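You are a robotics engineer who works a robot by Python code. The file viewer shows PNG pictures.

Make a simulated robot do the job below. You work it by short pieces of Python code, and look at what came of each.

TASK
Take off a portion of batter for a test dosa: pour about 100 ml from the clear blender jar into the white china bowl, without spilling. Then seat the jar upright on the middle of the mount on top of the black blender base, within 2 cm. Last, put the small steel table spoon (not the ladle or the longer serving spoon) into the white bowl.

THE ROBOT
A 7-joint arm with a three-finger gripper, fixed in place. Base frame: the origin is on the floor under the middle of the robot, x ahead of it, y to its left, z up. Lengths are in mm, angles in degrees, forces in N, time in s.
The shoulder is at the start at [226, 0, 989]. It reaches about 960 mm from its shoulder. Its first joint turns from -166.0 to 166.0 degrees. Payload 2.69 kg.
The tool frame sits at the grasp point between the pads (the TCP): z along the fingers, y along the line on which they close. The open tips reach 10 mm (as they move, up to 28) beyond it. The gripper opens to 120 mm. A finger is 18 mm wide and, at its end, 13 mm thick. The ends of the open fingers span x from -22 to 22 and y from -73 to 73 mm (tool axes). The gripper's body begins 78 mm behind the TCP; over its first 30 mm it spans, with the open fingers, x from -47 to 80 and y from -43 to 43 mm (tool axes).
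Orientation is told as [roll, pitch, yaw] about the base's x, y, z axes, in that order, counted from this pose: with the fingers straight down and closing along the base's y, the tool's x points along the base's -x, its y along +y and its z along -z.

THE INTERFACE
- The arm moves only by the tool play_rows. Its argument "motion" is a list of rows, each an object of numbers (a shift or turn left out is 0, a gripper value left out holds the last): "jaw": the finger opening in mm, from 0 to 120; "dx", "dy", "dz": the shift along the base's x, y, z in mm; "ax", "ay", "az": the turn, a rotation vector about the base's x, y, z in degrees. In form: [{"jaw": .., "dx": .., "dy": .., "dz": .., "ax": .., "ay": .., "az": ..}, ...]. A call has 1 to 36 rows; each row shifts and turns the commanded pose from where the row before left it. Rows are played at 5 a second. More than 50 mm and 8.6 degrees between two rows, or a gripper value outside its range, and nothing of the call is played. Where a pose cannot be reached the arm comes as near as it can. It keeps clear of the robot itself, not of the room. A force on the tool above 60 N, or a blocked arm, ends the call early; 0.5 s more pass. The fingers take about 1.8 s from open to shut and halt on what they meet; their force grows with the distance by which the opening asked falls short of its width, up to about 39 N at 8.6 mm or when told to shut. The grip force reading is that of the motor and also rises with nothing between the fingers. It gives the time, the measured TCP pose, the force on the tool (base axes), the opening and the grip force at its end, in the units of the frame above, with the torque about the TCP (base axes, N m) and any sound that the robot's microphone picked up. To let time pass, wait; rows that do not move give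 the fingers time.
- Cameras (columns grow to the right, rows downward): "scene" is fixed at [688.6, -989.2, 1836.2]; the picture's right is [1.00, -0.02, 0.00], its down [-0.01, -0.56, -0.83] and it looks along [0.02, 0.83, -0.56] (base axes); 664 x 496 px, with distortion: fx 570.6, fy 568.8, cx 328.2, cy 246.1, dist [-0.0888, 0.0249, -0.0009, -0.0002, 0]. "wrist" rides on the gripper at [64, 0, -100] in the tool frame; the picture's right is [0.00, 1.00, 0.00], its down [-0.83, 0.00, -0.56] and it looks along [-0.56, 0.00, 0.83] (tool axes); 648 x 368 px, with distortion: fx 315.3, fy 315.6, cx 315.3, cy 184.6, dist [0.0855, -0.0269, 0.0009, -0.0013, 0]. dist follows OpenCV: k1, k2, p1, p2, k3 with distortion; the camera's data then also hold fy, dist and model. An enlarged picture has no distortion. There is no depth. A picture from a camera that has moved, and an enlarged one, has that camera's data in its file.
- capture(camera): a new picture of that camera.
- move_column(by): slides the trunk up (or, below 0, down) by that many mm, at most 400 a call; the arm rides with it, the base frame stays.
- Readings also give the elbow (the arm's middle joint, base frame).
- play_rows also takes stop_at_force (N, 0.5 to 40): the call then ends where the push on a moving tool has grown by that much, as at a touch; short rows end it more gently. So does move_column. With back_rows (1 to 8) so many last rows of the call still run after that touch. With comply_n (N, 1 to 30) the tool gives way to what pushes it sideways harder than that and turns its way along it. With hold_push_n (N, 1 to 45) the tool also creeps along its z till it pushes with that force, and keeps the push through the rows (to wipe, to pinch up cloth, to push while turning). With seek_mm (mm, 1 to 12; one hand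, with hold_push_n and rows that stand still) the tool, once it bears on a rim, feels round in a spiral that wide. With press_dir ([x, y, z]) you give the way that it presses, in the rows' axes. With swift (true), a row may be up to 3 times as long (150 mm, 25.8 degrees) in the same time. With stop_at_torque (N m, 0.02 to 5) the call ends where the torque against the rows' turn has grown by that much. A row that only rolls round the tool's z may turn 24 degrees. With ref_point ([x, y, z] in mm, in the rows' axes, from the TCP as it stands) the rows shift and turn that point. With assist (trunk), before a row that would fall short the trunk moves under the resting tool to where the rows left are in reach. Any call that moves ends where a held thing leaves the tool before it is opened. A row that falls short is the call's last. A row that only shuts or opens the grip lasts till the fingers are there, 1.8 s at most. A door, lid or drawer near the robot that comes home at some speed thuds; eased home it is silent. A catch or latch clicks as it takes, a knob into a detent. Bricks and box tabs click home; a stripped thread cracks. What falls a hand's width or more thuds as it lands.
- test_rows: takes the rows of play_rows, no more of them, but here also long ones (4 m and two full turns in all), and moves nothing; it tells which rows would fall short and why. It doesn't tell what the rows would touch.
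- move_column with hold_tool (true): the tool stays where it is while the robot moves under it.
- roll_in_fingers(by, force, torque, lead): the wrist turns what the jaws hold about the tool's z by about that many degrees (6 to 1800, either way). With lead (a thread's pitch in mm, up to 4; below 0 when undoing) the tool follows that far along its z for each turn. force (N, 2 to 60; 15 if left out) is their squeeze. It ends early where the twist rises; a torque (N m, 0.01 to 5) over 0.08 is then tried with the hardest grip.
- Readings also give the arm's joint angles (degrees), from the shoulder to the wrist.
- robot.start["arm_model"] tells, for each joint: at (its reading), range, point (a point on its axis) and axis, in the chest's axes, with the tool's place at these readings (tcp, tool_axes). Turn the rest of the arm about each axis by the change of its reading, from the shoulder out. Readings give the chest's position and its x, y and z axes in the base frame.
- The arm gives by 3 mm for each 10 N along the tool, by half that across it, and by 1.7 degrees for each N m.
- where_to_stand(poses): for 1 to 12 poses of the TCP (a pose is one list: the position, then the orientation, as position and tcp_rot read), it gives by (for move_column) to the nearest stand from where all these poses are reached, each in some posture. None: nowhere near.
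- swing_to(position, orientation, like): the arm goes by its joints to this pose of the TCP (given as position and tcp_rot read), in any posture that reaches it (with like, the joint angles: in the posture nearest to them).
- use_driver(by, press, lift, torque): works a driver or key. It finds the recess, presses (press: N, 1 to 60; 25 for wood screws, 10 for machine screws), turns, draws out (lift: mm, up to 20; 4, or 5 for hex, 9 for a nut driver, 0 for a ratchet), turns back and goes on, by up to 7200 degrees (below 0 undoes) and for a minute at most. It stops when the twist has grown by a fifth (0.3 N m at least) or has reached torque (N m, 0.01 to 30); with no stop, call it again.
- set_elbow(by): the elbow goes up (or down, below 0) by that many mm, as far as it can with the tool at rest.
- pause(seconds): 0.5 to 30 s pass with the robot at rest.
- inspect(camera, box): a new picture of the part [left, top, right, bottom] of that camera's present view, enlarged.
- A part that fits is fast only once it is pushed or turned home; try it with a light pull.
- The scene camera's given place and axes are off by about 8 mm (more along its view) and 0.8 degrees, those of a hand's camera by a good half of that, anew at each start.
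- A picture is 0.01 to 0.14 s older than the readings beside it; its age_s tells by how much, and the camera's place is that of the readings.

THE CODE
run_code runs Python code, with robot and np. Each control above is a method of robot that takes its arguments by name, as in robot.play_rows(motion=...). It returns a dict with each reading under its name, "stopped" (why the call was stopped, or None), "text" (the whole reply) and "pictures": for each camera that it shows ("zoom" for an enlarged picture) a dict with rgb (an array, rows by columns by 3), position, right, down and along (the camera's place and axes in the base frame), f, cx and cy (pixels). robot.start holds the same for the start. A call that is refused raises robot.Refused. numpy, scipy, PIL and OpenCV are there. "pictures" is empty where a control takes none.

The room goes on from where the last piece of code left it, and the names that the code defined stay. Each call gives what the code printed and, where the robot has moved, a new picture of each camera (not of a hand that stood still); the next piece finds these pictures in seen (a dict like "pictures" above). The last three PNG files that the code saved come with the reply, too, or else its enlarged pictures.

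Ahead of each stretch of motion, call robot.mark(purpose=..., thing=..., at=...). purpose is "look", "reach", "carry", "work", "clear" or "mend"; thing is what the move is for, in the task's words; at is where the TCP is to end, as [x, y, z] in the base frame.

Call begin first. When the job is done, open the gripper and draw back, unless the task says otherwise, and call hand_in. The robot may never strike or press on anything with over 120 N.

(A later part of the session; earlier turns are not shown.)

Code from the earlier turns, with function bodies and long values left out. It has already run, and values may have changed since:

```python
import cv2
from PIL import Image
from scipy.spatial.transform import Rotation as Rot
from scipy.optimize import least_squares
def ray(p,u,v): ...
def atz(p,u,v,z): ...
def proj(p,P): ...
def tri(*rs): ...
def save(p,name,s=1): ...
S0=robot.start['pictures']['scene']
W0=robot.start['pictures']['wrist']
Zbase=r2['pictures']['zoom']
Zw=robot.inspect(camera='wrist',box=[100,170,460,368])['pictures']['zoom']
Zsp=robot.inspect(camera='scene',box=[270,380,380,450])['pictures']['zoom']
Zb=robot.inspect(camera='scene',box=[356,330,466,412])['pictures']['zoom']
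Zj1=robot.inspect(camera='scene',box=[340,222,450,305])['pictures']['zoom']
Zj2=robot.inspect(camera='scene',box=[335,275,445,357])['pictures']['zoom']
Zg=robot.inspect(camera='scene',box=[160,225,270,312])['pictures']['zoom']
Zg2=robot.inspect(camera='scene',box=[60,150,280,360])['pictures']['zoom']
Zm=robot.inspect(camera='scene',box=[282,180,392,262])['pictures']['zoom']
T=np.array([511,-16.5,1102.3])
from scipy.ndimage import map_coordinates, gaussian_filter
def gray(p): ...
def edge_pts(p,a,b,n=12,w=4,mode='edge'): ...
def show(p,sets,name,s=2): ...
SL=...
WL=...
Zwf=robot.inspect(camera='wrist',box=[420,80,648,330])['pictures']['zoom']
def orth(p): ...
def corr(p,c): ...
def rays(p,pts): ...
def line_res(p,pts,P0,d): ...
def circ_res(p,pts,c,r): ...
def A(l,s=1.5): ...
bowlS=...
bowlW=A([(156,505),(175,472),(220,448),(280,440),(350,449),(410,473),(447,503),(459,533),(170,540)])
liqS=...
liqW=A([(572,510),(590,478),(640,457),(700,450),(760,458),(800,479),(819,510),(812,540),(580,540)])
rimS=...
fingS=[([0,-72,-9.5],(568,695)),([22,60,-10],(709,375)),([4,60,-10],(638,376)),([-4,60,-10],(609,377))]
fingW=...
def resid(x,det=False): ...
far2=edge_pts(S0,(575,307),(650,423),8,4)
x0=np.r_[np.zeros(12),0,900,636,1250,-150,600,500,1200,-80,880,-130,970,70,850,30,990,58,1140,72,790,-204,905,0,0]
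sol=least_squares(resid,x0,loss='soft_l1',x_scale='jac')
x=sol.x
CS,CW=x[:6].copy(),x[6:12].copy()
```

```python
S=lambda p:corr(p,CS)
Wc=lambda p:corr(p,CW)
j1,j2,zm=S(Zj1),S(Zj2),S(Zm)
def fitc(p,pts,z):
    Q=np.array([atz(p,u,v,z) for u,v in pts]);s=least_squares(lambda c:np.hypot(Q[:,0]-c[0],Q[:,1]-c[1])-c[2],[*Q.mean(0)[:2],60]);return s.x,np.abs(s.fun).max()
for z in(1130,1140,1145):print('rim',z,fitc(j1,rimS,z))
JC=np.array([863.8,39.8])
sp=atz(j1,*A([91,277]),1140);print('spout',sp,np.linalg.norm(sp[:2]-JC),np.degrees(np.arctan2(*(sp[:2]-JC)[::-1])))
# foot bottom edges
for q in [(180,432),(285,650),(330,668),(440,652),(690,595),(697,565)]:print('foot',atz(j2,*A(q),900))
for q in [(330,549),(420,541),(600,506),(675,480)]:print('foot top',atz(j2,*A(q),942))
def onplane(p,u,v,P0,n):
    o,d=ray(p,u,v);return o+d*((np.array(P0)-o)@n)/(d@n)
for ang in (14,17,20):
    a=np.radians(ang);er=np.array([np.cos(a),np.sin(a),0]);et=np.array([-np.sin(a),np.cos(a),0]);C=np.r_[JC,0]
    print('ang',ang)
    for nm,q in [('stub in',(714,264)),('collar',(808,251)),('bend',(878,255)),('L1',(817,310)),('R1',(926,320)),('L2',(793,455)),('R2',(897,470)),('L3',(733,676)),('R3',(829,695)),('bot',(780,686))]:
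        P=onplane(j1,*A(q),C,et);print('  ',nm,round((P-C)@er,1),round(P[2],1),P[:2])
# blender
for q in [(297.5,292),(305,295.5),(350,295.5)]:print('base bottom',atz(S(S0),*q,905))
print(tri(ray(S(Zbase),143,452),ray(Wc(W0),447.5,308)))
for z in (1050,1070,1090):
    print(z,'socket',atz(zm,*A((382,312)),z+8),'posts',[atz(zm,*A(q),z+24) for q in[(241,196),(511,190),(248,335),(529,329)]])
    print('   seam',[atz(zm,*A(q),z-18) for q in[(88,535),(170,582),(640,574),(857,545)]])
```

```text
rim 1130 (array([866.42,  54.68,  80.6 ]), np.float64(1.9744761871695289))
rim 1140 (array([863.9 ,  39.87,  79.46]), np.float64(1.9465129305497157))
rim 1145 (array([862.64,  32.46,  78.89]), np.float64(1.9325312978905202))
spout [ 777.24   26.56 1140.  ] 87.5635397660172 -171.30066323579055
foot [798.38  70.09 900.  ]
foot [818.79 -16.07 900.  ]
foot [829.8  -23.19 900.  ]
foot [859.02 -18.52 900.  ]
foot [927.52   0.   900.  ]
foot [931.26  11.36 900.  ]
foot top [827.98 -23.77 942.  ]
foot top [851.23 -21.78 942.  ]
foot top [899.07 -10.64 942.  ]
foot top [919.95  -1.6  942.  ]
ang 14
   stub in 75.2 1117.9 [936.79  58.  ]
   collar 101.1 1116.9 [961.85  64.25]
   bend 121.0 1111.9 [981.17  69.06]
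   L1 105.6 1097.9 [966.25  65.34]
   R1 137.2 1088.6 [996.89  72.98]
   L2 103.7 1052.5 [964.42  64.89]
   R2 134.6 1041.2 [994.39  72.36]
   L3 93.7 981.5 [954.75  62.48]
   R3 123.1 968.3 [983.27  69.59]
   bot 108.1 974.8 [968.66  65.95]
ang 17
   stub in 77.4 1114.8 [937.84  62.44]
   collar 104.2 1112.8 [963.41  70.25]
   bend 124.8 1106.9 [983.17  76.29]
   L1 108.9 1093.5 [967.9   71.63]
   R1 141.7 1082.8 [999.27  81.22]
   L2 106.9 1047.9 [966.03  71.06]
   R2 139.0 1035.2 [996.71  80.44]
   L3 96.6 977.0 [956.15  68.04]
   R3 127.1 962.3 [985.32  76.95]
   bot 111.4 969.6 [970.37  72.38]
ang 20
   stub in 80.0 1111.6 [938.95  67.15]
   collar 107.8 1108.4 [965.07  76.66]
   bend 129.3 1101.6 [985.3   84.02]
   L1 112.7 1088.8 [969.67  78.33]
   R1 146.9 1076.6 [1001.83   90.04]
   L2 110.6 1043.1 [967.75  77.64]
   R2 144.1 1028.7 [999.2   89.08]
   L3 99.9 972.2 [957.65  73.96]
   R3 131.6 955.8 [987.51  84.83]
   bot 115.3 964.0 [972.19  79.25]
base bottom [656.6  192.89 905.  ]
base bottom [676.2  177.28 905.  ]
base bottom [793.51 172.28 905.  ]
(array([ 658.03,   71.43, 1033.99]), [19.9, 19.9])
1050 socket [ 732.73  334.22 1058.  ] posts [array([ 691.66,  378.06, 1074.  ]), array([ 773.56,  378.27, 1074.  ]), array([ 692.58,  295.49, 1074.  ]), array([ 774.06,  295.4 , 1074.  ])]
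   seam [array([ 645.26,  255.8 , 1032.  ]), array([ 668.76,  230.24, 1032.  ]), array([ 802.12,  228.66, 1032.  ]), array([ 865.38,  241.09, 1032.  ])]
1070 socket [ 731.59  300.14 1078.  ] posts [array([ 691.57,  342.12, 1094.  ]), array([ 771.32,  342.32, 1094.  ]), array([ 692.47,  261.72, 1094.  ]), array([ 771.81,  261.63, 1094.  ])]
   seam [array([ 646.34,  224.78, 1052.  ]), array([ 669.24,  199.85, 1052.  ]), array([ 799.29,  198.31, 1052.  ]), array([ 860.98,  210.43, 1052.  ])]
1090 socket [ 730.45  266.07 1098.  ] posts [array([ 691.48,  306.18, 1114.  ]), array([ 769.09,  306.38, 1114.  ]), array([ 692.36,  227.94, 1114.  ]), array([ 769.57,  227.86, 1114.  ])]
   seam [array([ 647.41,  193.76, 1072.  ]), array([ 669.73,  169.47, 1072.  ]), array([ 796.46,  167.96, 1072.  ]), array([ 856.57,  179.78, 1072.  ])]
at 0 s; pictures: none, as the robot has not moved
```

```python
AM=robot.start['arm_model'];q0=np.array(AM['at']);PT=np.array(AM['point']);AX=np.array(AM['axis']);AX/=np.linalg.norm(AX,axis=1)[:,None];RG=np.array(AM['range'])
R0=np.diag([-1.,1,-1])
def fk(q,chest):
    R=np.eye(3);t=np.zeros(3);pts=[]
    for i in range(7):
        pts.append(R@PT[i]+t)
        Ri=Rot.from_rotvec(AX[i]*np.radians(q[i]-q0[i])).as_matrix()
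        t=t+R@(PT[i]-Ri@PT[i]);R=R@Ri
    return R@np.array(AM['tcp'])+t+chest,R@np.array(AM['tool_axes']).T,np.array(pts)+chest
def rpy2R(r): return Rot.from_euler('xyz',r,degrees=True).as_matrix()@R0
def R2rpy(R): return Rot.from_matrix(R@R0.T).as_euler('xyz',degrees=True)
def toolR(az,phi):
    a,f=np.radians([az,phi]);z=np.array([np.cos(a)*np.cos(f),np.sin(a)*np.cos(f),-np.sin(f)]);xx=np.array([np.cos(a)*np.sin(f),np.sin(a)*np.sin(f),np.cos(f)]);return np.c_[xx,np.cross(z,xx),z]
g=S(Zg)
print('block',[atz(g,*A(q),1102.3+78)-T for q in[(432,305),(645,301)]], 'knuckle',onplane(g,*A((543,533)),T+[0,-70,0],np.array([0,1.,0]))-T)
w=Wc(W0);print('pad rear',[onplane(w,*A(q,2),T+[0,60,0],np.array([0,1.,0]))-T for q in[(1213,350),(1143,467),(1112,522),(1062,602)]])
def boxpts(x0,x1,y0,y1,z0,z1,n=6):
    G=np.array(np.meshgrid(np.linspace(x0,x1,n),[y0,y1],np.linspace(z0,z1,n))).reshape(3,-1).T;return G
def handpts(wd):
    h=wd/2;tip=28-18*(max(h-20,0)/40)**2
    P=[boxpts(-22,22,h,h+13,tip-42,tip),boxpts(-9,9,-h-13,-h,tip-42,tip),boxpts(-23,23,h+2,h+18,tip-56,tip-42,3),boxpts(-10,10,-h-18,-h-2,tip-56,tip-42,3),
       boxpts(-26,26,-40,40,-128,-80),boxpts(-47,-28,-20,20,-128,-85),boxpts(50,82,-18,18,-125,-92)]
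    a=np.linspace(0,2*np.pi,16,endpoint=False)
    for z in(-130,-150,-175,-200):P.append(np.c_[38*np.cos(a),38*np.sin(a),np.full(16,z)])
    return np.vstack(P)
def jar_d(P,C=JC):
    r=np.hypot(P[:,0]-C[0],P[:,1]-C[1]);rj=np.interp(P[:,2],[900,942,943,981,1130,1140],[76,76,58,63,77,79.5])
    dr=r-rj;dz=P[:,2]-1142
    return np.where(dz>0,np.hypot(np.maximum(dr,0),dz),dr)
def box_d(P,lo,hi): 
    d=np.maximum(np.array(lo)-P,P-np.array(hi));return np.linalg.norm(np.maximum(d,0),axis=1)+np.minimum(d.max(1),0)
def bl_d(P): return np.minimum(box_d(P,[643,168,900],[860,372,1083]),box_d(P,[680,216,900],[782,320,1116]))
def seg(a,b,n=12): return a+(b-a)*np.linspace(0,1,n)[:,None]
SH=np.array([226.,0,1036]);JA=13.7;er=np.array([np.cos(np.radians(JA)),np.sin(np.radians(JA)),0])
for zg in(1045,1060):
  for phi in(25,30,35,40,45):
    for psi in np.arange(5,35,.5):
        R=toolR(JA-90+psi,phi);G=np.r_[JC,zg]+119.5*er;P=G-8*R[:,2];Wr=P-235.4*R[:,2]
        if np.linalg.norm(Wr-SH)<717:
            H=handpts(44)@R.T+P
            print(zg,phi,psi,'jar',jar_d(H).min().round(1),'bl hand',bl_d(H).min().round(1),'arm',(bl_d(seg(SH,Wr,40)).min()-45).round(1),Wr.round(),robot.where_to_stand(poses=[[*P,*R2rpy(R)]])['text'][:60]);break
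```

```text
block [array([-27.21, -31.67,  78.  ]), array([ 22.79, -32.16,  78.  ])] knuckle [ -0.87 -70.    38.99]
pad rear [array([-22.37,  60.  ,  38.06]), array([-6.33, 60.  , 38.31]), array([ 2.62, 60.  , 38.59]), array([18.77, 60.  , 38.35])]
1045 25 13.0 jar 4.1 bl hand 22.1 arm -34.7 [ 881.  265. 1148.] by: None
1045 30 14.0 jar 3.9 bl hand 25.0 arm -17.6 [ 882.  255. 1167.] by: None
1045 35 15.5 jar 3.5 bl hand 31.3 arm -0.2 [ 883.  242. 1185.] by: None
1045 40 17.0 jar -0.3 bl hand 36.6 arm 17.0 [ 885.  228. 1201.] by: None
1045 45 19.5 jar -4.6 bl hand 40.9 arm 30.4 [ 886.  212. 1217.] by: None
1060 25 13.5 jar 2.5 bl hand 25.4 arm -23.3 [ 879.  264. 1163.] by: None
1060 30 14.5 jar 2.4 bl hand 32.3 arm -6.8 [ 880.  254. 1182.] by: None
1060 35 16.5 jar 0.7 bl hand 36.9 arm 10.4 [ 880.  240. 1200.] by: None
1060 40 18.5 jar -4.2 bl hand 41.8 arm 26.7 [ 881.  226. 1216.] by: None
1060 45 21.0 jar -7.9 bl hand 48.4 arm 39.4 [ 882.  210. 1232.] by: None
at 0 s; pictures: scene, wrist
```

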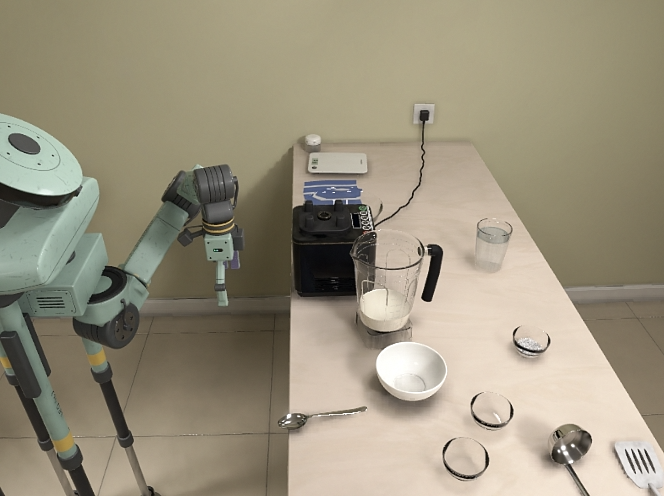

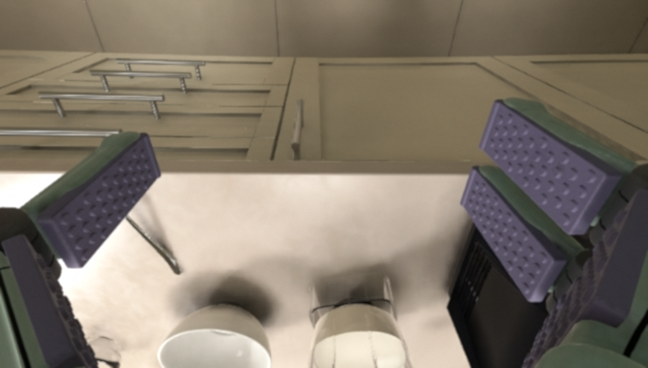

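```python
for zg,phi in((1060,35),(1045,40)):
    for psi in (17,19,21,23,26,30,35,40):
        R=toolR(JA-90+psi,phi);G=np.r_[JC,zg]+119.5*er;P=G-8*R[:,2];Wr=P-235.4*R[:,2]
        print(zg,phi,psi,np.linalg.norm(Wr-SH).round(1),robot.where_to_stand(poses=[[*P,*R2rpy(R)]])['text'][:100])
def row(P0,Ra,P1,Rb,jaw=None):
    d=np.array(P1)-P0;a=Rot.from_matrix(Rb@Ra.T).as_rotvec(degrees=True)
    r=dict(dx=float(d[0]),dy=float(d[1]),dz=float(d[2]),ax=float(a[0]),ay=float(a[1]),az=float(a[2]))
    if jaw is not None:r['jaw']=float(jaw)
    return r
R=toolR(JA-90+17,35);P=np.r_[JC,1060]+119.5*er-8*R[:,2]
print(robot.test_rows(motion=[row(T,R0,P-[0,0,46],R)])['text'])
```

```text
1060 35 17 713.7 by: None
1060 35 19 707.1 by: None
1060 35 21 700.5 by: None
1060 35 23 694.0 by: None
1060 35 26 684.4 by: None
1060 35 30 671.9 by: 0.0
1060 35 35 657.0 by: 0.0
1060 35 40 642.9 by: 0.0
1045 40 17 716.6 by: None
1045 40 19 710.4 by: None
1045 40 21 704.3 by: None
1045 40 23 698.2 by: None
1045 40 26 689.3 by: None
1045 40 30 677.7 by: None
1045 40 35 663.9 by: 0.0
1045 40 40 650.8 by: 0.0
every row is in reach
at 0 s; pictures: scene, wrist
```

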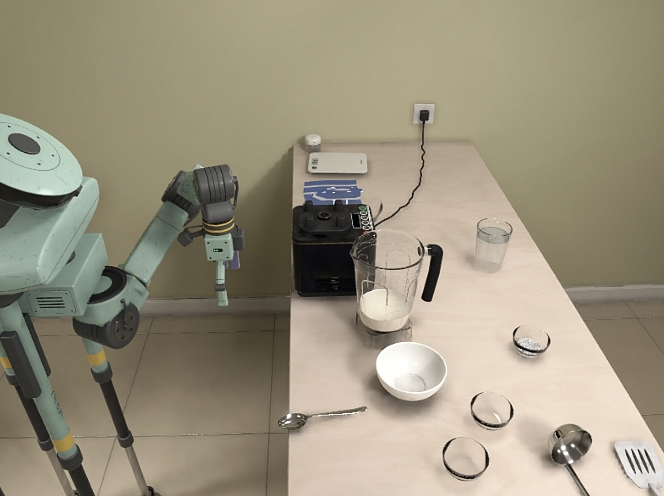

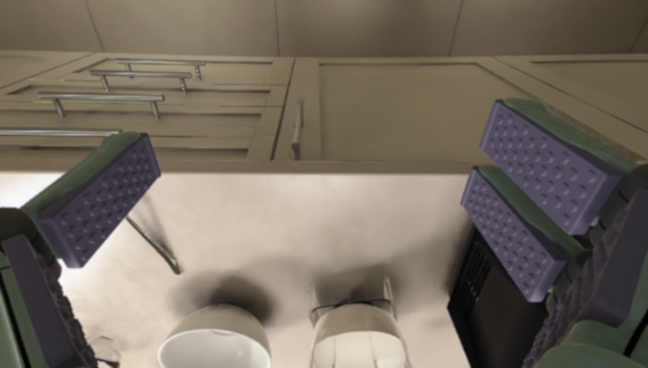

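```python
def sil(p,u,v,C):
    o,d=ray(p,u,v);t=((C-o[:2])@d[:2])/(d[:2]@d[:2]);P=o+t*d;return np.linalg.norm(P[:2]-C).round(1),P[2].round(1)
print('right sil',[sil(j1,*A(q),JC) for q in[(751,345),(735,420),(722,470),(700,560),(680,650),(662,740)]],[sil(j2,*A(q),JC) for q in[(735,130),(712,230),(690,315),(660,395)]])
print('left sil',[sil(j1,*A(q),JC) for q in[(133,400),(140,500),(149,600),(160,720)]],[sil(j2,*A(q),JC) for q in[(190,130),(200,230),(210,300),(226,385)]])
def oncyl(p,u,v,C,rf):
    o,d=ray(p,u,v);ts=np.arange(900,1600,.1);P=o+ts[:,None]*d;r=np.hypot(P[:,0]-C[0],P[:,1]-C[1]);i=np.argmax(r<rf(P[:,2]));return P[i]
rf=lambda z:np.interp(z,[942,981,1130],[58,63,77])
for ml,q in[(250,(497,446)),(500,(502,394)),(750,(511,338)),(1000,(519,282)),(1250,(525,223)),(1500,(531,163)),('lev',(500,412))]:print(ml,oncyl(j2,*A(q),JC,rf))
for psi in(13,14,15,16):
    R=toolR(JA-90+psi,35);P=np.r_[JC,1060]+119.5*er-8*R[:,2]
    print(psi,np.linalg.norm(P-235.4*R[:,2]-SH).round(1),robot.test_rows(motion=[row(T,R0,P-[0,0,46],R)])['text'])
```

```text
right sil [(np.float64(77.8), np.float64(1118.8)), (np.float64(76.0), np.float64(1095.8)), (np.float64(74.2), np.float64(1080.1)), (np.float64(71.2), np.float64(1051.3)), (np.float64(68.6), np.float64(1021.8)), (np.float64(66.5), np.float64(991.7))] [(np.float64(69.9), np.float64(1036.6)), (np.float64(66.8), np.float64(1003.6)), (np.float64(63.5), np.float64(974.6)), (np.float64(57.9), np.float64(946.2))]
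left sil [(np.float64(73.8), np.float64(1088.2)), (np.float64(71.2), np.float64(1056.8)), (np.float64(68.1), np.float64(1024.6)), (np.float64(64.1), np.float64(984.7))] [(np.float64(68.2), np.float64(1023.0)), (np.float64(64.8), np.float64(990.0)), (np.float64(61.5), np.float64(966.4)), (np.float64(56.4), np.float64(937.1))]
250 [869.04 -22.01 973.57]
500 [868.9  -24.02 992.5 ]
750 [ 869.69  -25.85 1012.2 ]
1000 [ 870.23  -27.63 1031.52]
1250 [ 870.19  -29.47 1051.5 ]
1500 [ 870.11  -31.4  1071.48]
lev [868.86 -23.45 986.09]
13 727.1 would fall short: row 1 (row 1: the arm is stretched; short by 12.0 mm and 3.0 degrees; no clear posture reaches the last pose from here; it does with the tool turned by [4.0, -8.0, 12.0] degrees about the base axes; with assist the robot looks for a place from which the rows are in reach)
14 723.8 every row is in reach
15 720.4 every row is in reach
16 717.1 every row is in reach
at 0 s; pictures: scene, wrist
```

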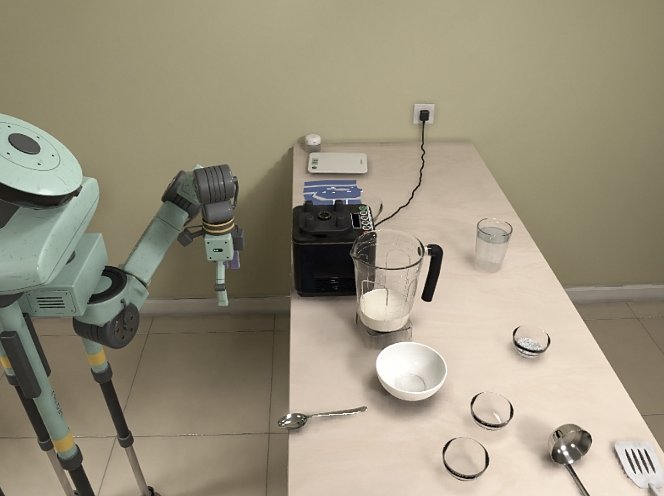

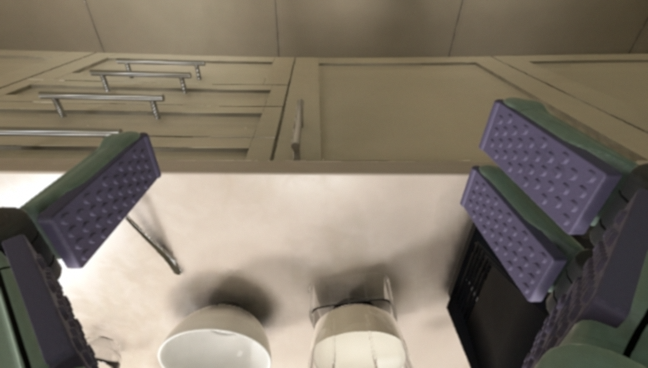

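```python
from scipy.interpolate import PchipInterpolator, CubicSpline
JZ=[900,941,942,966,985,1023,1055,1090,1120,1132,1140];JR=[76,76,57,62,65,68.3,71.3,74.6,77.8,79,79.5]
def jar_d(P,C=None):
    C=JC if C is None else C
    r=np.hypot(P[:,0]-C[0],P[:,1]-C[1]);dr=r-np.interp(P[:,2],JZ,JR);dz=P[:,2]-1142
    return np.where(dz>0,np.hypot(np.maximum(dr,0),dz),dr)
def handparts(wd):
    h=wd/2;tip=28-18*(max(h-16,0)/44)**2;a=np.linspace(0,2*np.pi,16,endpoint=False)
    prox=np.array([[xx,s*((h+17)*(1-t)+36*t),(tip-49)*(1-t)-80*t] for t in np.linspace(0,1,7) for xx,s in[(-22,1),(0,1),(22,1),(-9,-1),(9,-1)]])
    return dict(tips=np.r_[boxpts(-22,22,h,h+13,tip-42,tip),boxpts(-9,9,-h-13,-h,tip-42,tip)],kn=np.r_[boxpts(-23,23,h+2,h+18,tip-54,tip-44,3),boxpts(-10,10,-h-18,-h-2,tip-54,tip-44,3)],prox=prox,
       block=boxpts(-26,26,-36,36,-128,-80),box=boxpts(-47,-28,-20,20,-128,-85),cam=boxpts(50,82,-18,18,-125,-92),fl=np.vstack([np.c_[38*np.cos(a),38*np.sin(a),np.full(16,z)] for z in(-130,-150,-175,-200)]))
def elbow(Wr,sw,SH=SH):
    d=Wr-SH;L=np.linalg.norm(d);u=d/L;l=np.cross([0,0,1],u);l/=np.linalg.norm(l);up=np.cross(u,l);h=np.sqrt(max(361.7**2-L*L/4,0));s=np.radians(sw)
    return SH+d/2+h*(np.cos(s)*l+np.sin(s)*up)
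def report(P,R,wd):
    Wr=P-235.4*R[:,2];hp={k:v@R.T+P for k,v in handparts(wd).items()};Hh=np.vstack(list(hp.values()))
    jd={k:round(float(jar_d(v).min())) for k,v in hp.items()}
    return f"{P.round()} L{np.linalg.norm(Wr-SH):.0f} jar{[jd[k] for k in jd]} blH {bl_d(Hh).min():.0f} arm {[round(float(bl_d(seg(elbow(Wr,s),Wr,40)).min()-42)) for s in(-45,0,45,90)]}"
for zg,phi,psi in[(1060,35,16.5),(1060,38,17.5),(1055,38,17.5),(1055,40,18),(1050,42,18.5)]:
    R=toolR(JA-90+psi,phi);G=np.r_[JC,zg]+119.5*er
    for b in (8,30,55):print(zg,phi,psi,b,report(G-b*R[:,2],R,40))
```

```text
1060 35 16.5 8 [ 977.   74. 1065.] L715 jar[10, 3, 1, 3, 36, 25, 28] blH 37 arm [-15, -3, 21, 34]
1060 35 16.5 30 [ 968.   89. 1077.] L716 jar[6, 0, 1, 10, 46, 38, 45] blH 37 arm [-16, 4, 27, 40]
1060 35 16.5 55 [ 957.  107. 1092.] L717 jar[5, 0, 1, 26, 58, 54, 65] blH 37 arm [-6, 15, 35, 45]
1060 38 17.5 8 [ 977.   73. 1065.] L716 jar[10, 3, 0, 1, 34, 26, 26] blH 40 arm [-5, 7, 30, 43]
1060 38 17.5 30 [ 968.   88. 1078.] L716 jar[6, -1, 0, 9, 42, 39, 42] blH 40 arm [-5, 13, 35, 49]
1060 38 17.5 55 [ 957.  105. 1094.] L717 jar[3, -2, -1, 24, 53, 56, 63] blH 40 arm [4, 23, 43, 54]
1055 38 17.5 8 [ 977.   73. 1060.] L715 jar[10, 3, 1, 1, 34, 22, 24] blH 37 arm [-10, 3, 28, 40]
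1055 38 17.5 30 [ 968.   88. 1073.] L715 jar[7, 0, 0, 6, 42, 35, 40] blH 37 arm [-10, 9, 33, 48]
1055 38 17.5 55 [ 957.  105. 1089.] L716 jar[4, -1, 0, 21, 54, 51, 60] blH 37 arm [-2, 20, 41, 53]
1055 40 18 8 [ 977.   73. 1060.] L716 jar[10, 3, 0, 0, 32, 23, 23] blH 40 arm [-5, 9, 33, 46]
1055 40 18 30 [ 968.   88. 1074.] L716 jar[7, 0, 0, 5, 40, 35, 38] blH 40 arm [-2, 15, 38, 53]
1055 40 18 55 [ 958.  104. 1090.] L717 jar[3, -2, -1, 20, 51, 52, 59] blH 40 arm [6, 25, 46, 57]
1050 42 18.5 8 [ 977.   73. 1055.] L716 jar[10, 3, 0, -1, 31, 20, 20] blH 40 arm [-4, 12, 36, 48]
1050 42 18.5 30 [ 968.   87. 1070.] L716 jar[7, 0, -1, 2, 38, 32, 35] blH 40 arm [2, 18, 41, 55]
1050 42 18.5 55 [ 958.  103. 1087.] L717 jar[3, -2, -1, 17, 48, 49, 55] blH 40 arm [9, 28, 48, 61]
at 0 s; pictures: none, as the robot has not moved
```

```python
KEYS=('time','position','tcp_rot','contact_force','wrist_torque','width','gripper_force','joint angles','elbow','chest position','stopped')
LOG=[]
def st(r,full=False):
    global cur,Pm,Rm
    cur=r;Pm=np.array(r['position'],float);Rm=rpy2R(r['tcp_rot']);LOG.append({k:r.get(k) for k in KEYS})
    print(r['text'].replace('\n',' | '));return r
def sample(f,vmm=35,vdeg=6.5,ease=True,nmin=2):
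    # f(s)->(P,R,jaw); even pace with soft start and end
    ss=np.linspace(0,1,201);ps=[f(s) for s in ss]
    c=np.r_[0,np.cumsum([max(np.linalg.norm(b[0]-a[0])/vmm,np.degrees(Rot.from_matrix(b[1]@a[1].T).magnitude())/vdeg,1e-9) for a,b in zip(ps,ps[1:])])]
    n=max(nmin,int(np.ceil(c[-1]+(2 if ease else 0))));w=np.ones(n)
    if ease and n>=4:w[[0,-1]]=.33;w[[1,-2]]=.7
    return [f(s) for s in np.interp(np.r_[0,np.cumsum(w)]/w.sum()*c[-1],c,ss)]
def rows_of(ps): return [row(a[0],a[1],b[0],b[1],b[2]) for a,b in zip(ps,ps[1:])]
def lin(P0,Ra,P1,Rb,j0=None,j1=None):
    rv=Rot.from_matrix(Rb@Ra.T).as_rotvec();P0=np.array(P0,float);P1=np.array(P1,float)
    return lambda s:(P0+(P1-P0)*s,Rot.from_rotvec(rv*s).as_matrix()@Ra,None if j0 is None else j0+(j1-j0)*s)
def wcam(P,R):
    p=dict(W0);p['position']=P+R@np.array([64,0,-100.]);p['right']=R[:,1];p['down']=R@np.array([-.8304,0,-.5572]);p['along']=R@np.array([-.5572,0,.8304]);return p
P1=np.array([655,95,1225.]);R1=toolR(-152,84)
print(proj(wcam(P1,R1),[[730,266,1100],[692,306,1114],[769,306,1114],[864,40,1140],[980,68,1110],[970,66,975],[777,22,1142]]))
robot.mark(purpose='reach',thing='blender jar (handle)',at=[977,73,1065])
st(robot.move_column(by=45))
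rows=rows_of(sample(lin(Pm,Rm,P1,R1)))
t=robot.test_rows(motion=rows)['text'];print(len(rows),t)
if 'every' in t: st(robot.play_rows(motion=rows));Pc,Rc=P1,R1
```

```text
[[439.77 258.46]
 [512.16 257.11]
 [453.57 312.11]
 [136.69 304.08]
 [149.   360.18]
 [195.09 263.98]
 [141.45 218.36]]
time: 1.2 | position: [513.6, -15.4, 1145.9] | tcp_rot: [0.1, 0.0, 0.0] | contact_force: [0.9, 0.8, 0.4] | wrist_torque: [-0.02, 0.04, 0.03] | width: 120.2 | gripper_force: 0.1 | joint angles: [-64.1, 114.7, 44.4, 113.9, 44.6, 115.1, 109.0] | elbow: [388.7, 273.6, 1208.5] | trunk travel left (down, up): [-611.0, 2.0] | chest position: [126.3, -0.3, 1033.6] | chest axes: [[1.0, 0.0, -0.0002], [0.0, 1.0, 0.0], [0.0002, 0.0, 1.0]]
8 would fall short: row 4, 5, 6, 7, 8 (row 4: the arm would meet the robot's body; short by 19.0 mm and 3.0 degrees; no clear posture reaches the last pose from here; it does with the tool turned by [-13.0, -7.0, 2.0] degrees about the base axes; with assist the robot looks for a place from which the rows are in reach)
at 1 s; pictures: scene, wrist
```

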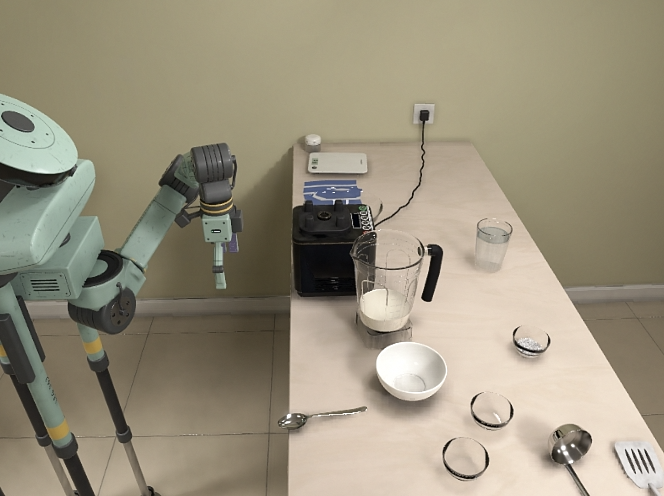

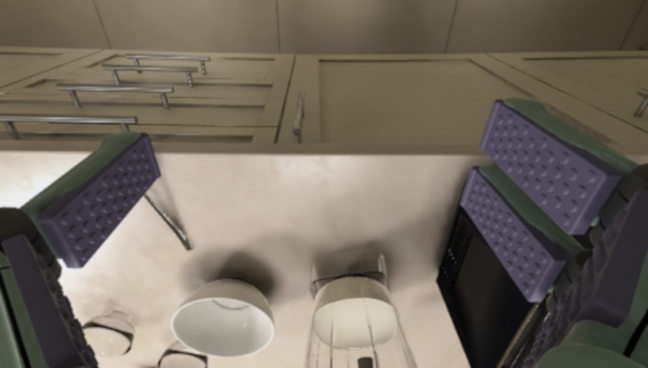

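```python
S1=seen['scene'];W1=seen['wrist'];PW1=(Pm.copy(),Rm.copy())
SH=np.array([226.5,0,1034.3]);Pc=np.array([512.5,-16,1147.]);Rc=R0.copy()
from scipy.spatial.transform import RotationSpline
def spl(Ps,Rs,js=None):
    Ps=np.array(Ps,float);d=[max(np.linalg.norm(b-a)/35,np.degrees(Rot.from_matrix(Rb@Ra.T).magnitude())/6.5) for a,b,Ra,Rb in zip(Ps,Ps[1:],Rs,Rs[1:])]
    t=np.r_[0,np.cumsum(d)];t/=t[-1];fp=PchipInterpolator(t,Ps);fr=RotationSpline(t,Rot.from_matrix(np.array(Rs)))
    return lambda s:(fp(s),fr(s).as_matrix(),None if js is None else float(np.interp(s,t,js)))
Rg=toolR(JA-90+17.5,38);G=np.r_[JC,1058]+119.5*er
P1=np.array([700,100,1205.]);R1=Rot.from_euler('y',-22,degrees=True).as_matrix()@Rot.from_euler('z',32,degrees=True).as_matrix()@R0
print(proj(wcam(P1,R1),[[730,266,1100],[692,306,1114],[692,228,1114],[769,306,1114],[864,40,1140],[980,68,1110],[970,66,975],[777,22,1142]]).round())
a=sample(lin(Pc,Rc,P1,R1))
P2=np.array([890,165,1150.]);R2=toolR(-62,42);P3=G-80*Rg[:,2]
b=sample(spl([P1,P2,P3],[R1,R2,Rg],[120,42,42]))
print(len(a),len(b),robot.test_rows(motion=rows_of(a)+rows_of(b)+[row(P3,Rg,G-8*Rg[:,2],Rg)])['text'])
for P,R,j in a[::2]+b:print(report(P,R,j or 120),R[:,2])
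```

```text
[[503. 187.]
 [600. 204.]
 [522. 152.]
 [495. 239.]
 [170. 176.]
 [191. 213.]
 [233. 130.]
 [160.  97.]]
10 22 every row is in reach
[ 512.  -16. 1147.] L451 jar[250, 252, 254, 261, 244, 338, 274] blH 164 arm [67, 241, 330, 333] [ 0.  0. -1.]
[ 540.    1. 1155.] L466 jar[228, 234, 239, 245, 228, 318, 260] blH 141 arm [78, 247, 324, 325] [ 0.06 -0.01 -1.  ]
[ 593.   34. 1172.] L496 jar[177, 193, 198, 208, 198, 277, 241] blH 107 arm [96, 253, 314, 315] [ 0.16 -0.03 -0.99]
[ 646.   67. 1188.] L526 jar[115, 146, 151, 182, 182, 237, 229] blH 95 arm [107, 252, 304, 304] [ 0.27 -0.02 -0.96]
[ 691.   95. 1202.] L552 jar[83, 125, 130, 174, 181, 207, 224] blH 85 arm [112, 247, 294, 295] [ 0.36 -0.   -0.93]
[ 700.  100. 1205.] L557 jar[80, 124, 129, 173, 181, 202, 223] blH 84 arm [113, 245, 292, 293] [ 0.37  0.   -0.93]
[ 701.  104. 1205.] L560 jar[80, 123, 128, 173, 181, 202, 223] blH 81 arm [115, 245, 290, 291] [ 0.36 -0.01 -0.93]
[ 703.  111. 1205.] L569 jar[78, 122, 127, 173, 182, 201, 223] blH 75 arm [118, 243, 286, 287] [ 0.34 -0.04 -0.94]
[ 707.  120. 1204.] L581 jar[76, 120, 125, 173, 182, 198, 222] blH 69 arm [122, 239, 280, 282] [ 0.32 -0.08 -0.95]
[ 712.  128. 1203.] L593 jar[73, 117, 122, 172, 181, 195, 221] blH 64 arm [124, 235, 274, 277] [ 0.29 -0.12 -0.95]
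[ 717.  134. 1202.] L605 jar[71, 115, 120, 170, 180, 192, 219] blH 59 arm [125, 229, 268, 272] [ 0.27 -0.16 -0.95]
[ 724.  140. 1201.] L616 jar[68, 112, 117, 169, 179, 188, 218] blH 56 arm [125, 223, 261, 267] [ 0.25 -0.2  -0.95]
[ 732.  145. 1199.] L627 jar[65, 109, 114, 166, 177, 184, 215] blH 54 arm [125, 216, 254, 261] [ 0.23 -0.25 -0.94]
[ 740.  149. 1197.] L638 jar[62, 106, 111, 164, 175, 181, 213] blH 53 arm [123, 208, 246, 254] [ 0.22 -0.29 -0.93]
[ 749.  152. 1195.] L648 jar[58, 102, 107, 161, 173, 177, 210] blH 53 arm [121, 200, 238, 246] [ 0.21 -0.34 -0.92]
[ 759.  156. 1193.] L657 jar[55, 99, 104, 158, 170, 173, 208] blH 53 arm [118, 191, 228, 237] [ 0.21 -0.38 -0.9 ]
[ 770.  158. 1190.] L666 jar[51, 95, 100, 154, 167, 169, 204] blH 55 arm [114, 181, 218, 226] [ 0.21 -0.42 -0.88]
[ 782.  160. 1186.] L674 jar[48, 91, 97, 151, 163, 165, 201] blH 57 arm [110, 170, 206, 215] [ 0.21 -0.47 -0.86]
[ 796.  162. 1183.] L682 jar[44, 87, 94, 147, 159, 161, 197] blH 59 arm [105, 159, 193, 202] [ 0.22 -0.51 -0.83]
[ 810.  163. 1178.] L689 jar[40, 83, 90, 143, 155, 157, 192] blH 56 arm [99, 146, 178, 187] [ 0.24 -0.55 -0.8 ]
[ 828.  164. 1173.] L697 jar[30, 73, 80, 136, 148, 150, 185] blH 54 arm [90, 132, 162, 170] [ 0.26 -0.58 -0.77]
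[ 848.  165. 1166.] L704 jar[18, 63, 67, 125, 138, 142, 175] blH 49 arm [80, 116, 143, 150] [ 0.29 -0.62 -0.73]
[ 875.  165. 1156.] L713 jar[6, 49, 54, 112, 125, 132, 161] blH 42 arm [68, 95, 117, 123] [ 0.33 -0.65 -0.69]
[ 904.  160. 1142.] L719 jar[-2, 34, 39, 93, 109, 117, 141] blH 41 arm [54, 72, 86, 91] [ 0.37 -0.66 -0.65]
[ 925.  142. 1125.] L718 jar[-5, 13, 17, 67, 86, 94, 112] blH 45 arm [34, 53, 69, 74] [ 0.39 -0.67 -0.63]
[ 940.  128. 1113.] L718 jar[0, 0, 4, 49, 72, 79, 93] blH 48 arm [21, 40, 57, 64] [ 0.4  -0.67 -0.62]
[ 947.  122. 1107.] L719 jar[3, 0, 2, 42, 66, 72, 84] blH 45 arm [16, 34, 51, 58] [ 0.41 -0.67 -0.62]
at 1 s; pictures: scene, wrist
```

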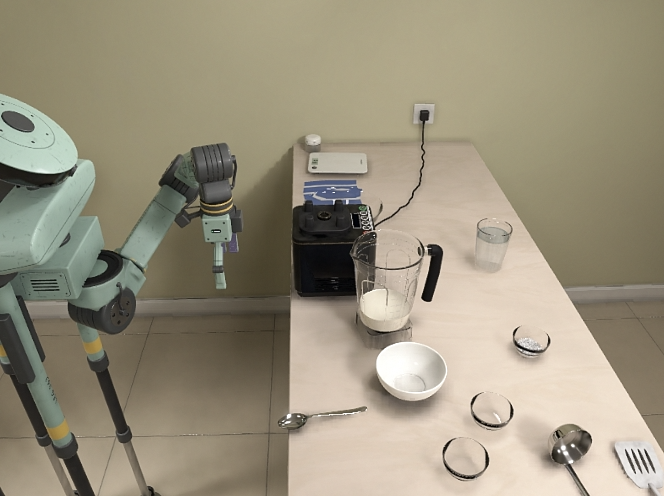

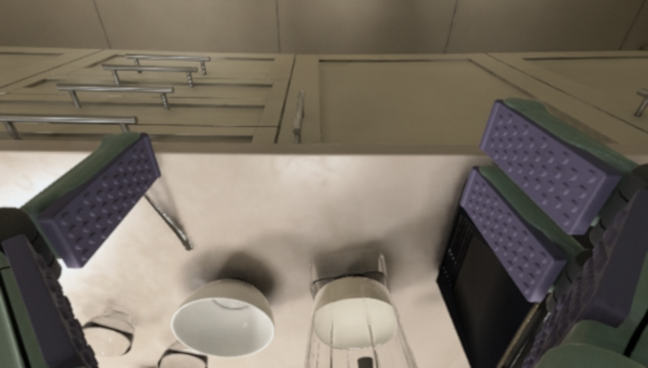

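```python
Wg=G-243.4*Rg[:,2];u=(Wg-SH)/np.linalg.norm(Wg-SH)
for L in (716,720,722,724,726,728,732,740,760):
    P=SH+u*L+235.4*Rg[:,2]
    print(L,robot.test_rows(motion=[row(Pc,Rc,P1,R1),row(P1,R1,P-u*40,Rg),row(P-u*40,Rg,P,Rg)])['text'][:110])
Rs=Rot.from_euler('y',-80,degrees=True).as_matrix()@R0
for L in (720,724,728,732,740,760):
    P=SH+Rs[:,2]*(L+235.4)
    print('straight',L,robot.test_rows(motion=[row(Pc,Rc,P,Rs)])['text'][:110])
```

```text
716 every row is in reach
720 every row is in reach
722 every row is in reach
724 every row is in reach
726 every row is in reach
728 would fall short: row 3 (row 3: the arm is stretched; short by 5.0 mm and 0.0 degrees; no clear posture reache
732 would fall short: row 3 (row 3: the arm is stretched; short by 9.0 mm and 0.0 degrees; no clear posture reache
740 would fall short: row 3 (row 3: the arm is stretched; short by 17.0 mm and 0.0 degrees; no clear posture reach
760 would fall short: row 3 (row 3: the arm is stretched; short by 37.0 mm and 0.0 degrees; no clear posture reach
straight 720 would fall short: row 1 (row 1: joint 5 at its end (1 is at the shoulder); short by 34.0 mm and 4.0 degrees; a
straight 724 would fall short: row 1 (row 1: joint 5 at its end (1 is at the shoulder); short by 32.0 mm and 4.0 degrees; a
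straight 728 would fall short: row 1 (row 1: joint 5 at its end (1 is at the shoulder); short by 28.0 mm and 3.0 degrees; t
straight 732 would fall short: row 1 (row 1: joint 5 at its end (1 is at the shoulder); short by 9.0 mm and 1.0 degrees; th
straight 740 would fall short: row 1 (row 1: the arm is stretched; short by 18.0 mm and 2.0 degrees; no clear posture reach
straight 760 would fall short: row 1 (row 1: the arm is stretched; short by 39.0 mm and 4.0 degrees; no clear posture reach
at 1 s; pictures: scene, wrist
```

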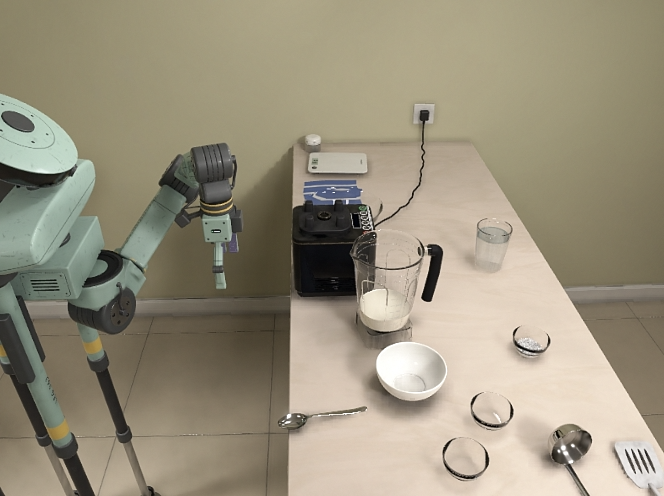

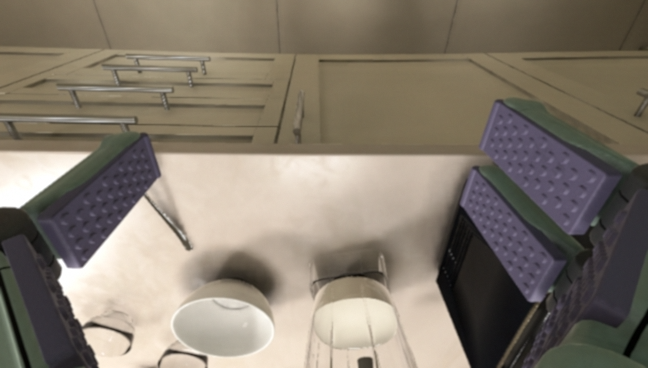

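```python
for P1,yw,pt in[([640,120,1215],38,15),([640,130,1215],34,15),([630,130,1220],36,14),([660,140,1225],36,15)]:
    P1=np.array(P1,float);R1=Rot.from_euler('y',-pt,degrees=True).as_matrix()@Rot.from_euler('z',yw,degrees=True).as_matrix()@R0
    print(P1,proj(wcam(P1,R1),[[730,266,1100],[692,306,1114],[692,228,1114],[769,306,1114],[864,40,1140],[980,68,1110],[970,66,975],[777,22,1142]]).round().tolist())
    print(robot.test_rows(motion=rows_of(sample(lin(Pc,Rc,P1,R1))))['text'][:100])
```

```text
[ 640.  120. 1215.] [[398.0, 221.0], [463.0, 237.0], [401.0, 193.0], [397.0, 265.0], [105.0, 199.0], [127.0, 237.0], [180.0, 158.0], [100.0, 130.0]]
every row is in reach
[ 640.  130. 1215.] [[401.0, 211.0], [469.0, 224.0], [400.0, 182.0], [404.0, 257.0], [108.0, 206.0], [135.0, 242.0], [184.0, 163.0], [93.0, 136.0]]
every row is in reach
[ 630.  130. 1220.] [[387.0, 216.0], [450.0, 230.0], [386.0, 188.0], [389.0, 260.0], [99.0, 205.0], [124.0, 242.0], [176.0, 165.0], [89.0, 136.0]]
every row is in reach
[ 660.  140. 1225.] [[404.0, 190.0], [473.0, 203.0], [406.0, 155.0], [404.0, 239.0], [99.0, 174.0], [126.0, 220.0], [180.0, 143.0], [85.0, 92.0]]
every row is in reach
at 1 s; pictures: scene, wrist
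```

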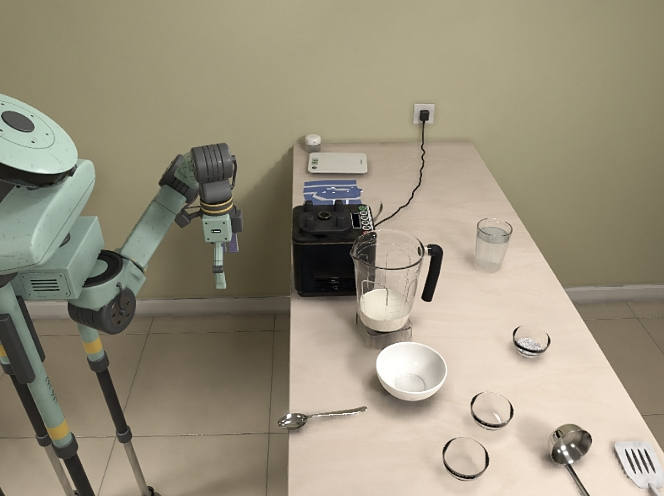

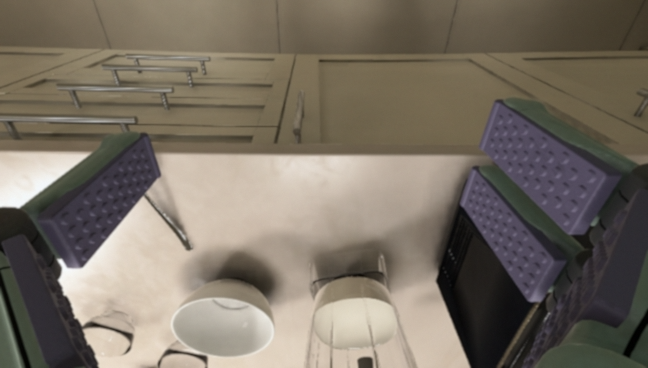

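```python
def go(ps,test=True,**kw):
    global Pc,Rc
    rows=rows_of(ps)
    if test:
        t=robot.test_rows(motion=rows)['text']
        if 'every row' not in t: print('NOT PLAYED',t);return None
    r=st(robot.play_rows(motion=rows,**kw))
    if r['stopped']:Pc,Rc=Pm.copy(),Rm.copy()
    else:Pc,Rc=np.array(ps[-1][0]),np.array(ps[-1][1])
    print('cmd',Pc,R2rpy(Rc),'err',Pm-Pc,Rot.from_matrix(Rm@Rc.T).as_rotvec(degrees=True));return r
P1=np.array([635,128,1218.]);R1=Rot.from_euler('y',-15,degrees=True).as_matrix()@Rot.from_euler('z',37,degrees=True).as_matrix()@R0
go(sample(lin(Pc,Rc,P1,R1)))
ZW2=robot.inspect(camera='wrist',box=[290,150,500,310])['pictures']['zoom'];save(ZW2,'a.png',1.5)
```

```text
time: 3.4 | position: [634.9, 128.0, 1219.7] | tcp_rot: [-9.4, -11.9, 38.0] | contact_force: [-0.1, 0.5, -0.3] | wrist_torque: [-0.03, 0.0, 0.0] | width: 120.2 | gripper_force: 0.1 | joint angles: [-72.6, 116.6, 47.8, 91.2, 65.8, 114.2, 107.6] | elbow: [347.0, 287.9, 1217.5] | joints allow a turn about the tool's z of: [60.0, -10.0] | trunk travel left (down, up): [-611.0, 2.0] | chest position: [126.1, -0.1, 1034.7] | chest axes: [[1.0, 0.0, -0.0001], [0.0, 1.0, 0.0], [0.0001, 0.0, 1.0]]
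cmd [ 635.  128. 1218.] [ -9.16 -11.93  37.96] err [-0.1  0.   1.7] [-0.2  -0.12 -0.01]
at 3 s; pictures: scene, wrist, a.png
```

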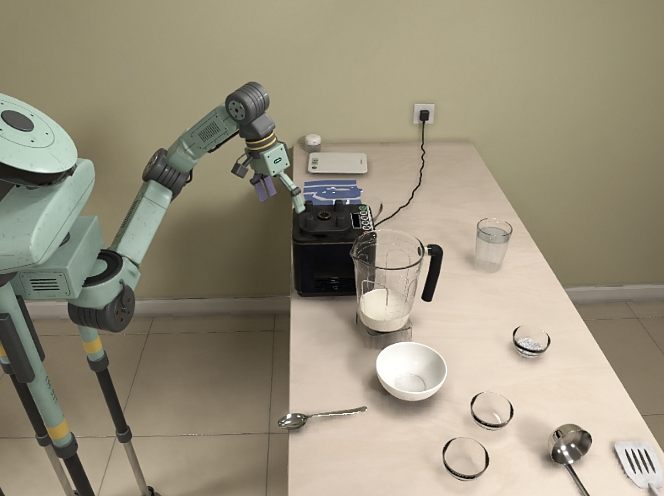

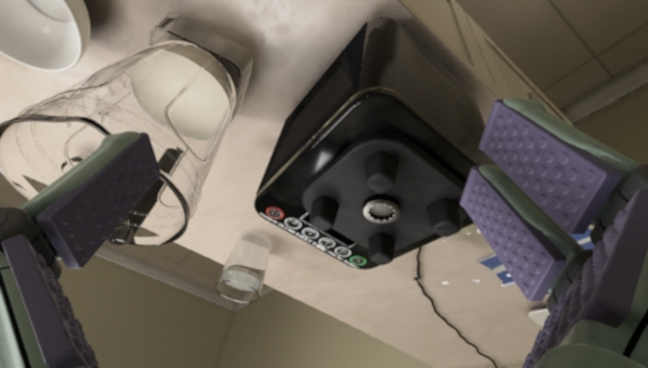

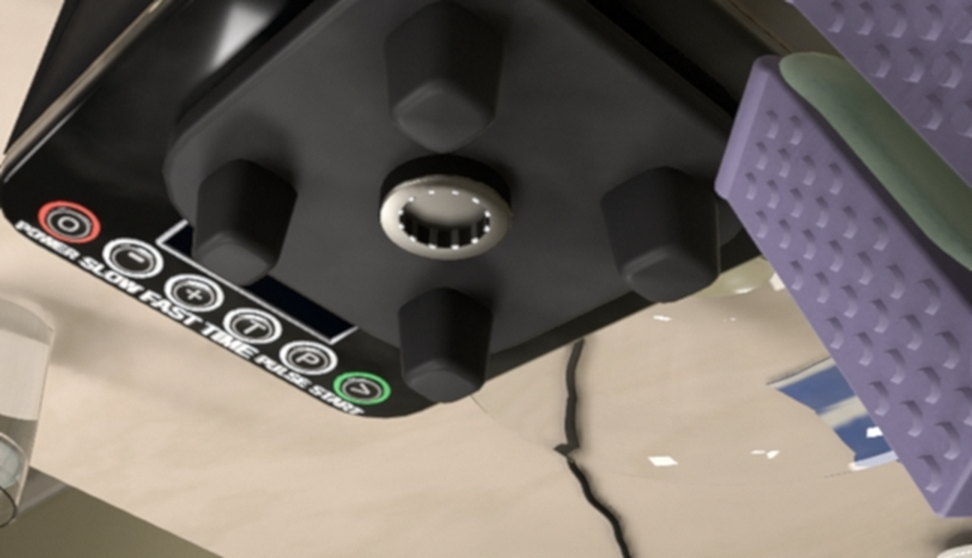

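```python
W2=seen['wrist'];S2=seen['scene'];PW2=(Pm.copy(),Rm.copy());w2=Wc(ZW2)
PAIRS2=[('socket',(382,313),(446,217)),('green',(730,256),(361,389)),('P',(738,299),(308,358)),('T',(746,343),(253,327)),('+',(754,388),(194,294)),('-',(763,433),(133,258)),
 ('post--',(248,335),(443,116)),('post+-',(529,329),(229,263)),('post-+',(241,196),(671,275)),('post++',(511,190),(445,382))]
for n,a,b in PAIRS2:print(n,tri(ray(zm,*A(a)),ray(w2,*A(b))))
ZW2j=robot.inspect(camera='wrist',box=[0,0,300,260])['pictures']['zoom']
def circ(C,r,z,n=90):
    a=np.linspace(0,2*np.pi,n);return np.c_[C[0]+r*np.cos(a),C[1]+r*np.sin(a),np.full(n,z)]
hl=np.vstack([seg(np.r_[JC,a[1]]+a[0]*er,np.r_[JC,b[1]]+b[0]*er) for a,b in[((75,1117),(121,1115)),((121,1115),(119,1047)),((119,1047),(108,975))]])
wj=Wc(ZW2j);show(wj,[proj(wj,circ(JC,79.5,1140)),proj(wj,circ(JC,59.3,981)),proj(wj,hl),proj(wj,circ([897.7,-148.7],74.7,966.5))],'a.png',2)
Za=robot.inspect(camera='scene',box=[130,70,320,220])['pictures']['zoom'];save(Za,'b.png',1.5)
Zg3=robot.inspect(camera='scene',box=[215,130,325,218])['pictures']['zoom'];g=S(Zg3)
show(g,[proj(g,v@Rm.T+Pm) for v in handparts(120).values()],'c.png',1.5)
```

```text
socket (array([ 729.6 ,  250.86, 1105.87]), [0.7, 0.7])
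green (array([ 833.61,  312.76, 1086.46]), [0.4, 0.4])
P (array([ 833.64,  288.31, 1086.19]), [0.5, 0.5])
T (array([ 833.69,  264.  , 1086.12]), [0.3, 0.3])
+ (array([ 833.57,  238.99, 1086.42]), [0.2, 0.2])
- (array([ 833.52,  214.28, 1086.48]), [0.6, 0.6])
post-- (array([ 691.92,  212.71, 1122.4 ]), [0.7, 0.7])
post+- (array([ 768.38,  211.5 , 1123.44]), [0.2, 0.2])
post-+ (array([ 691.04,  287.51, 1123.42]), [0.9, 0.9])
post++ (array([ 767.68,  289.03, 1122.33]), [1.2, 1.2])
at 3 s; pictures: a.png, b.png, c.png
```

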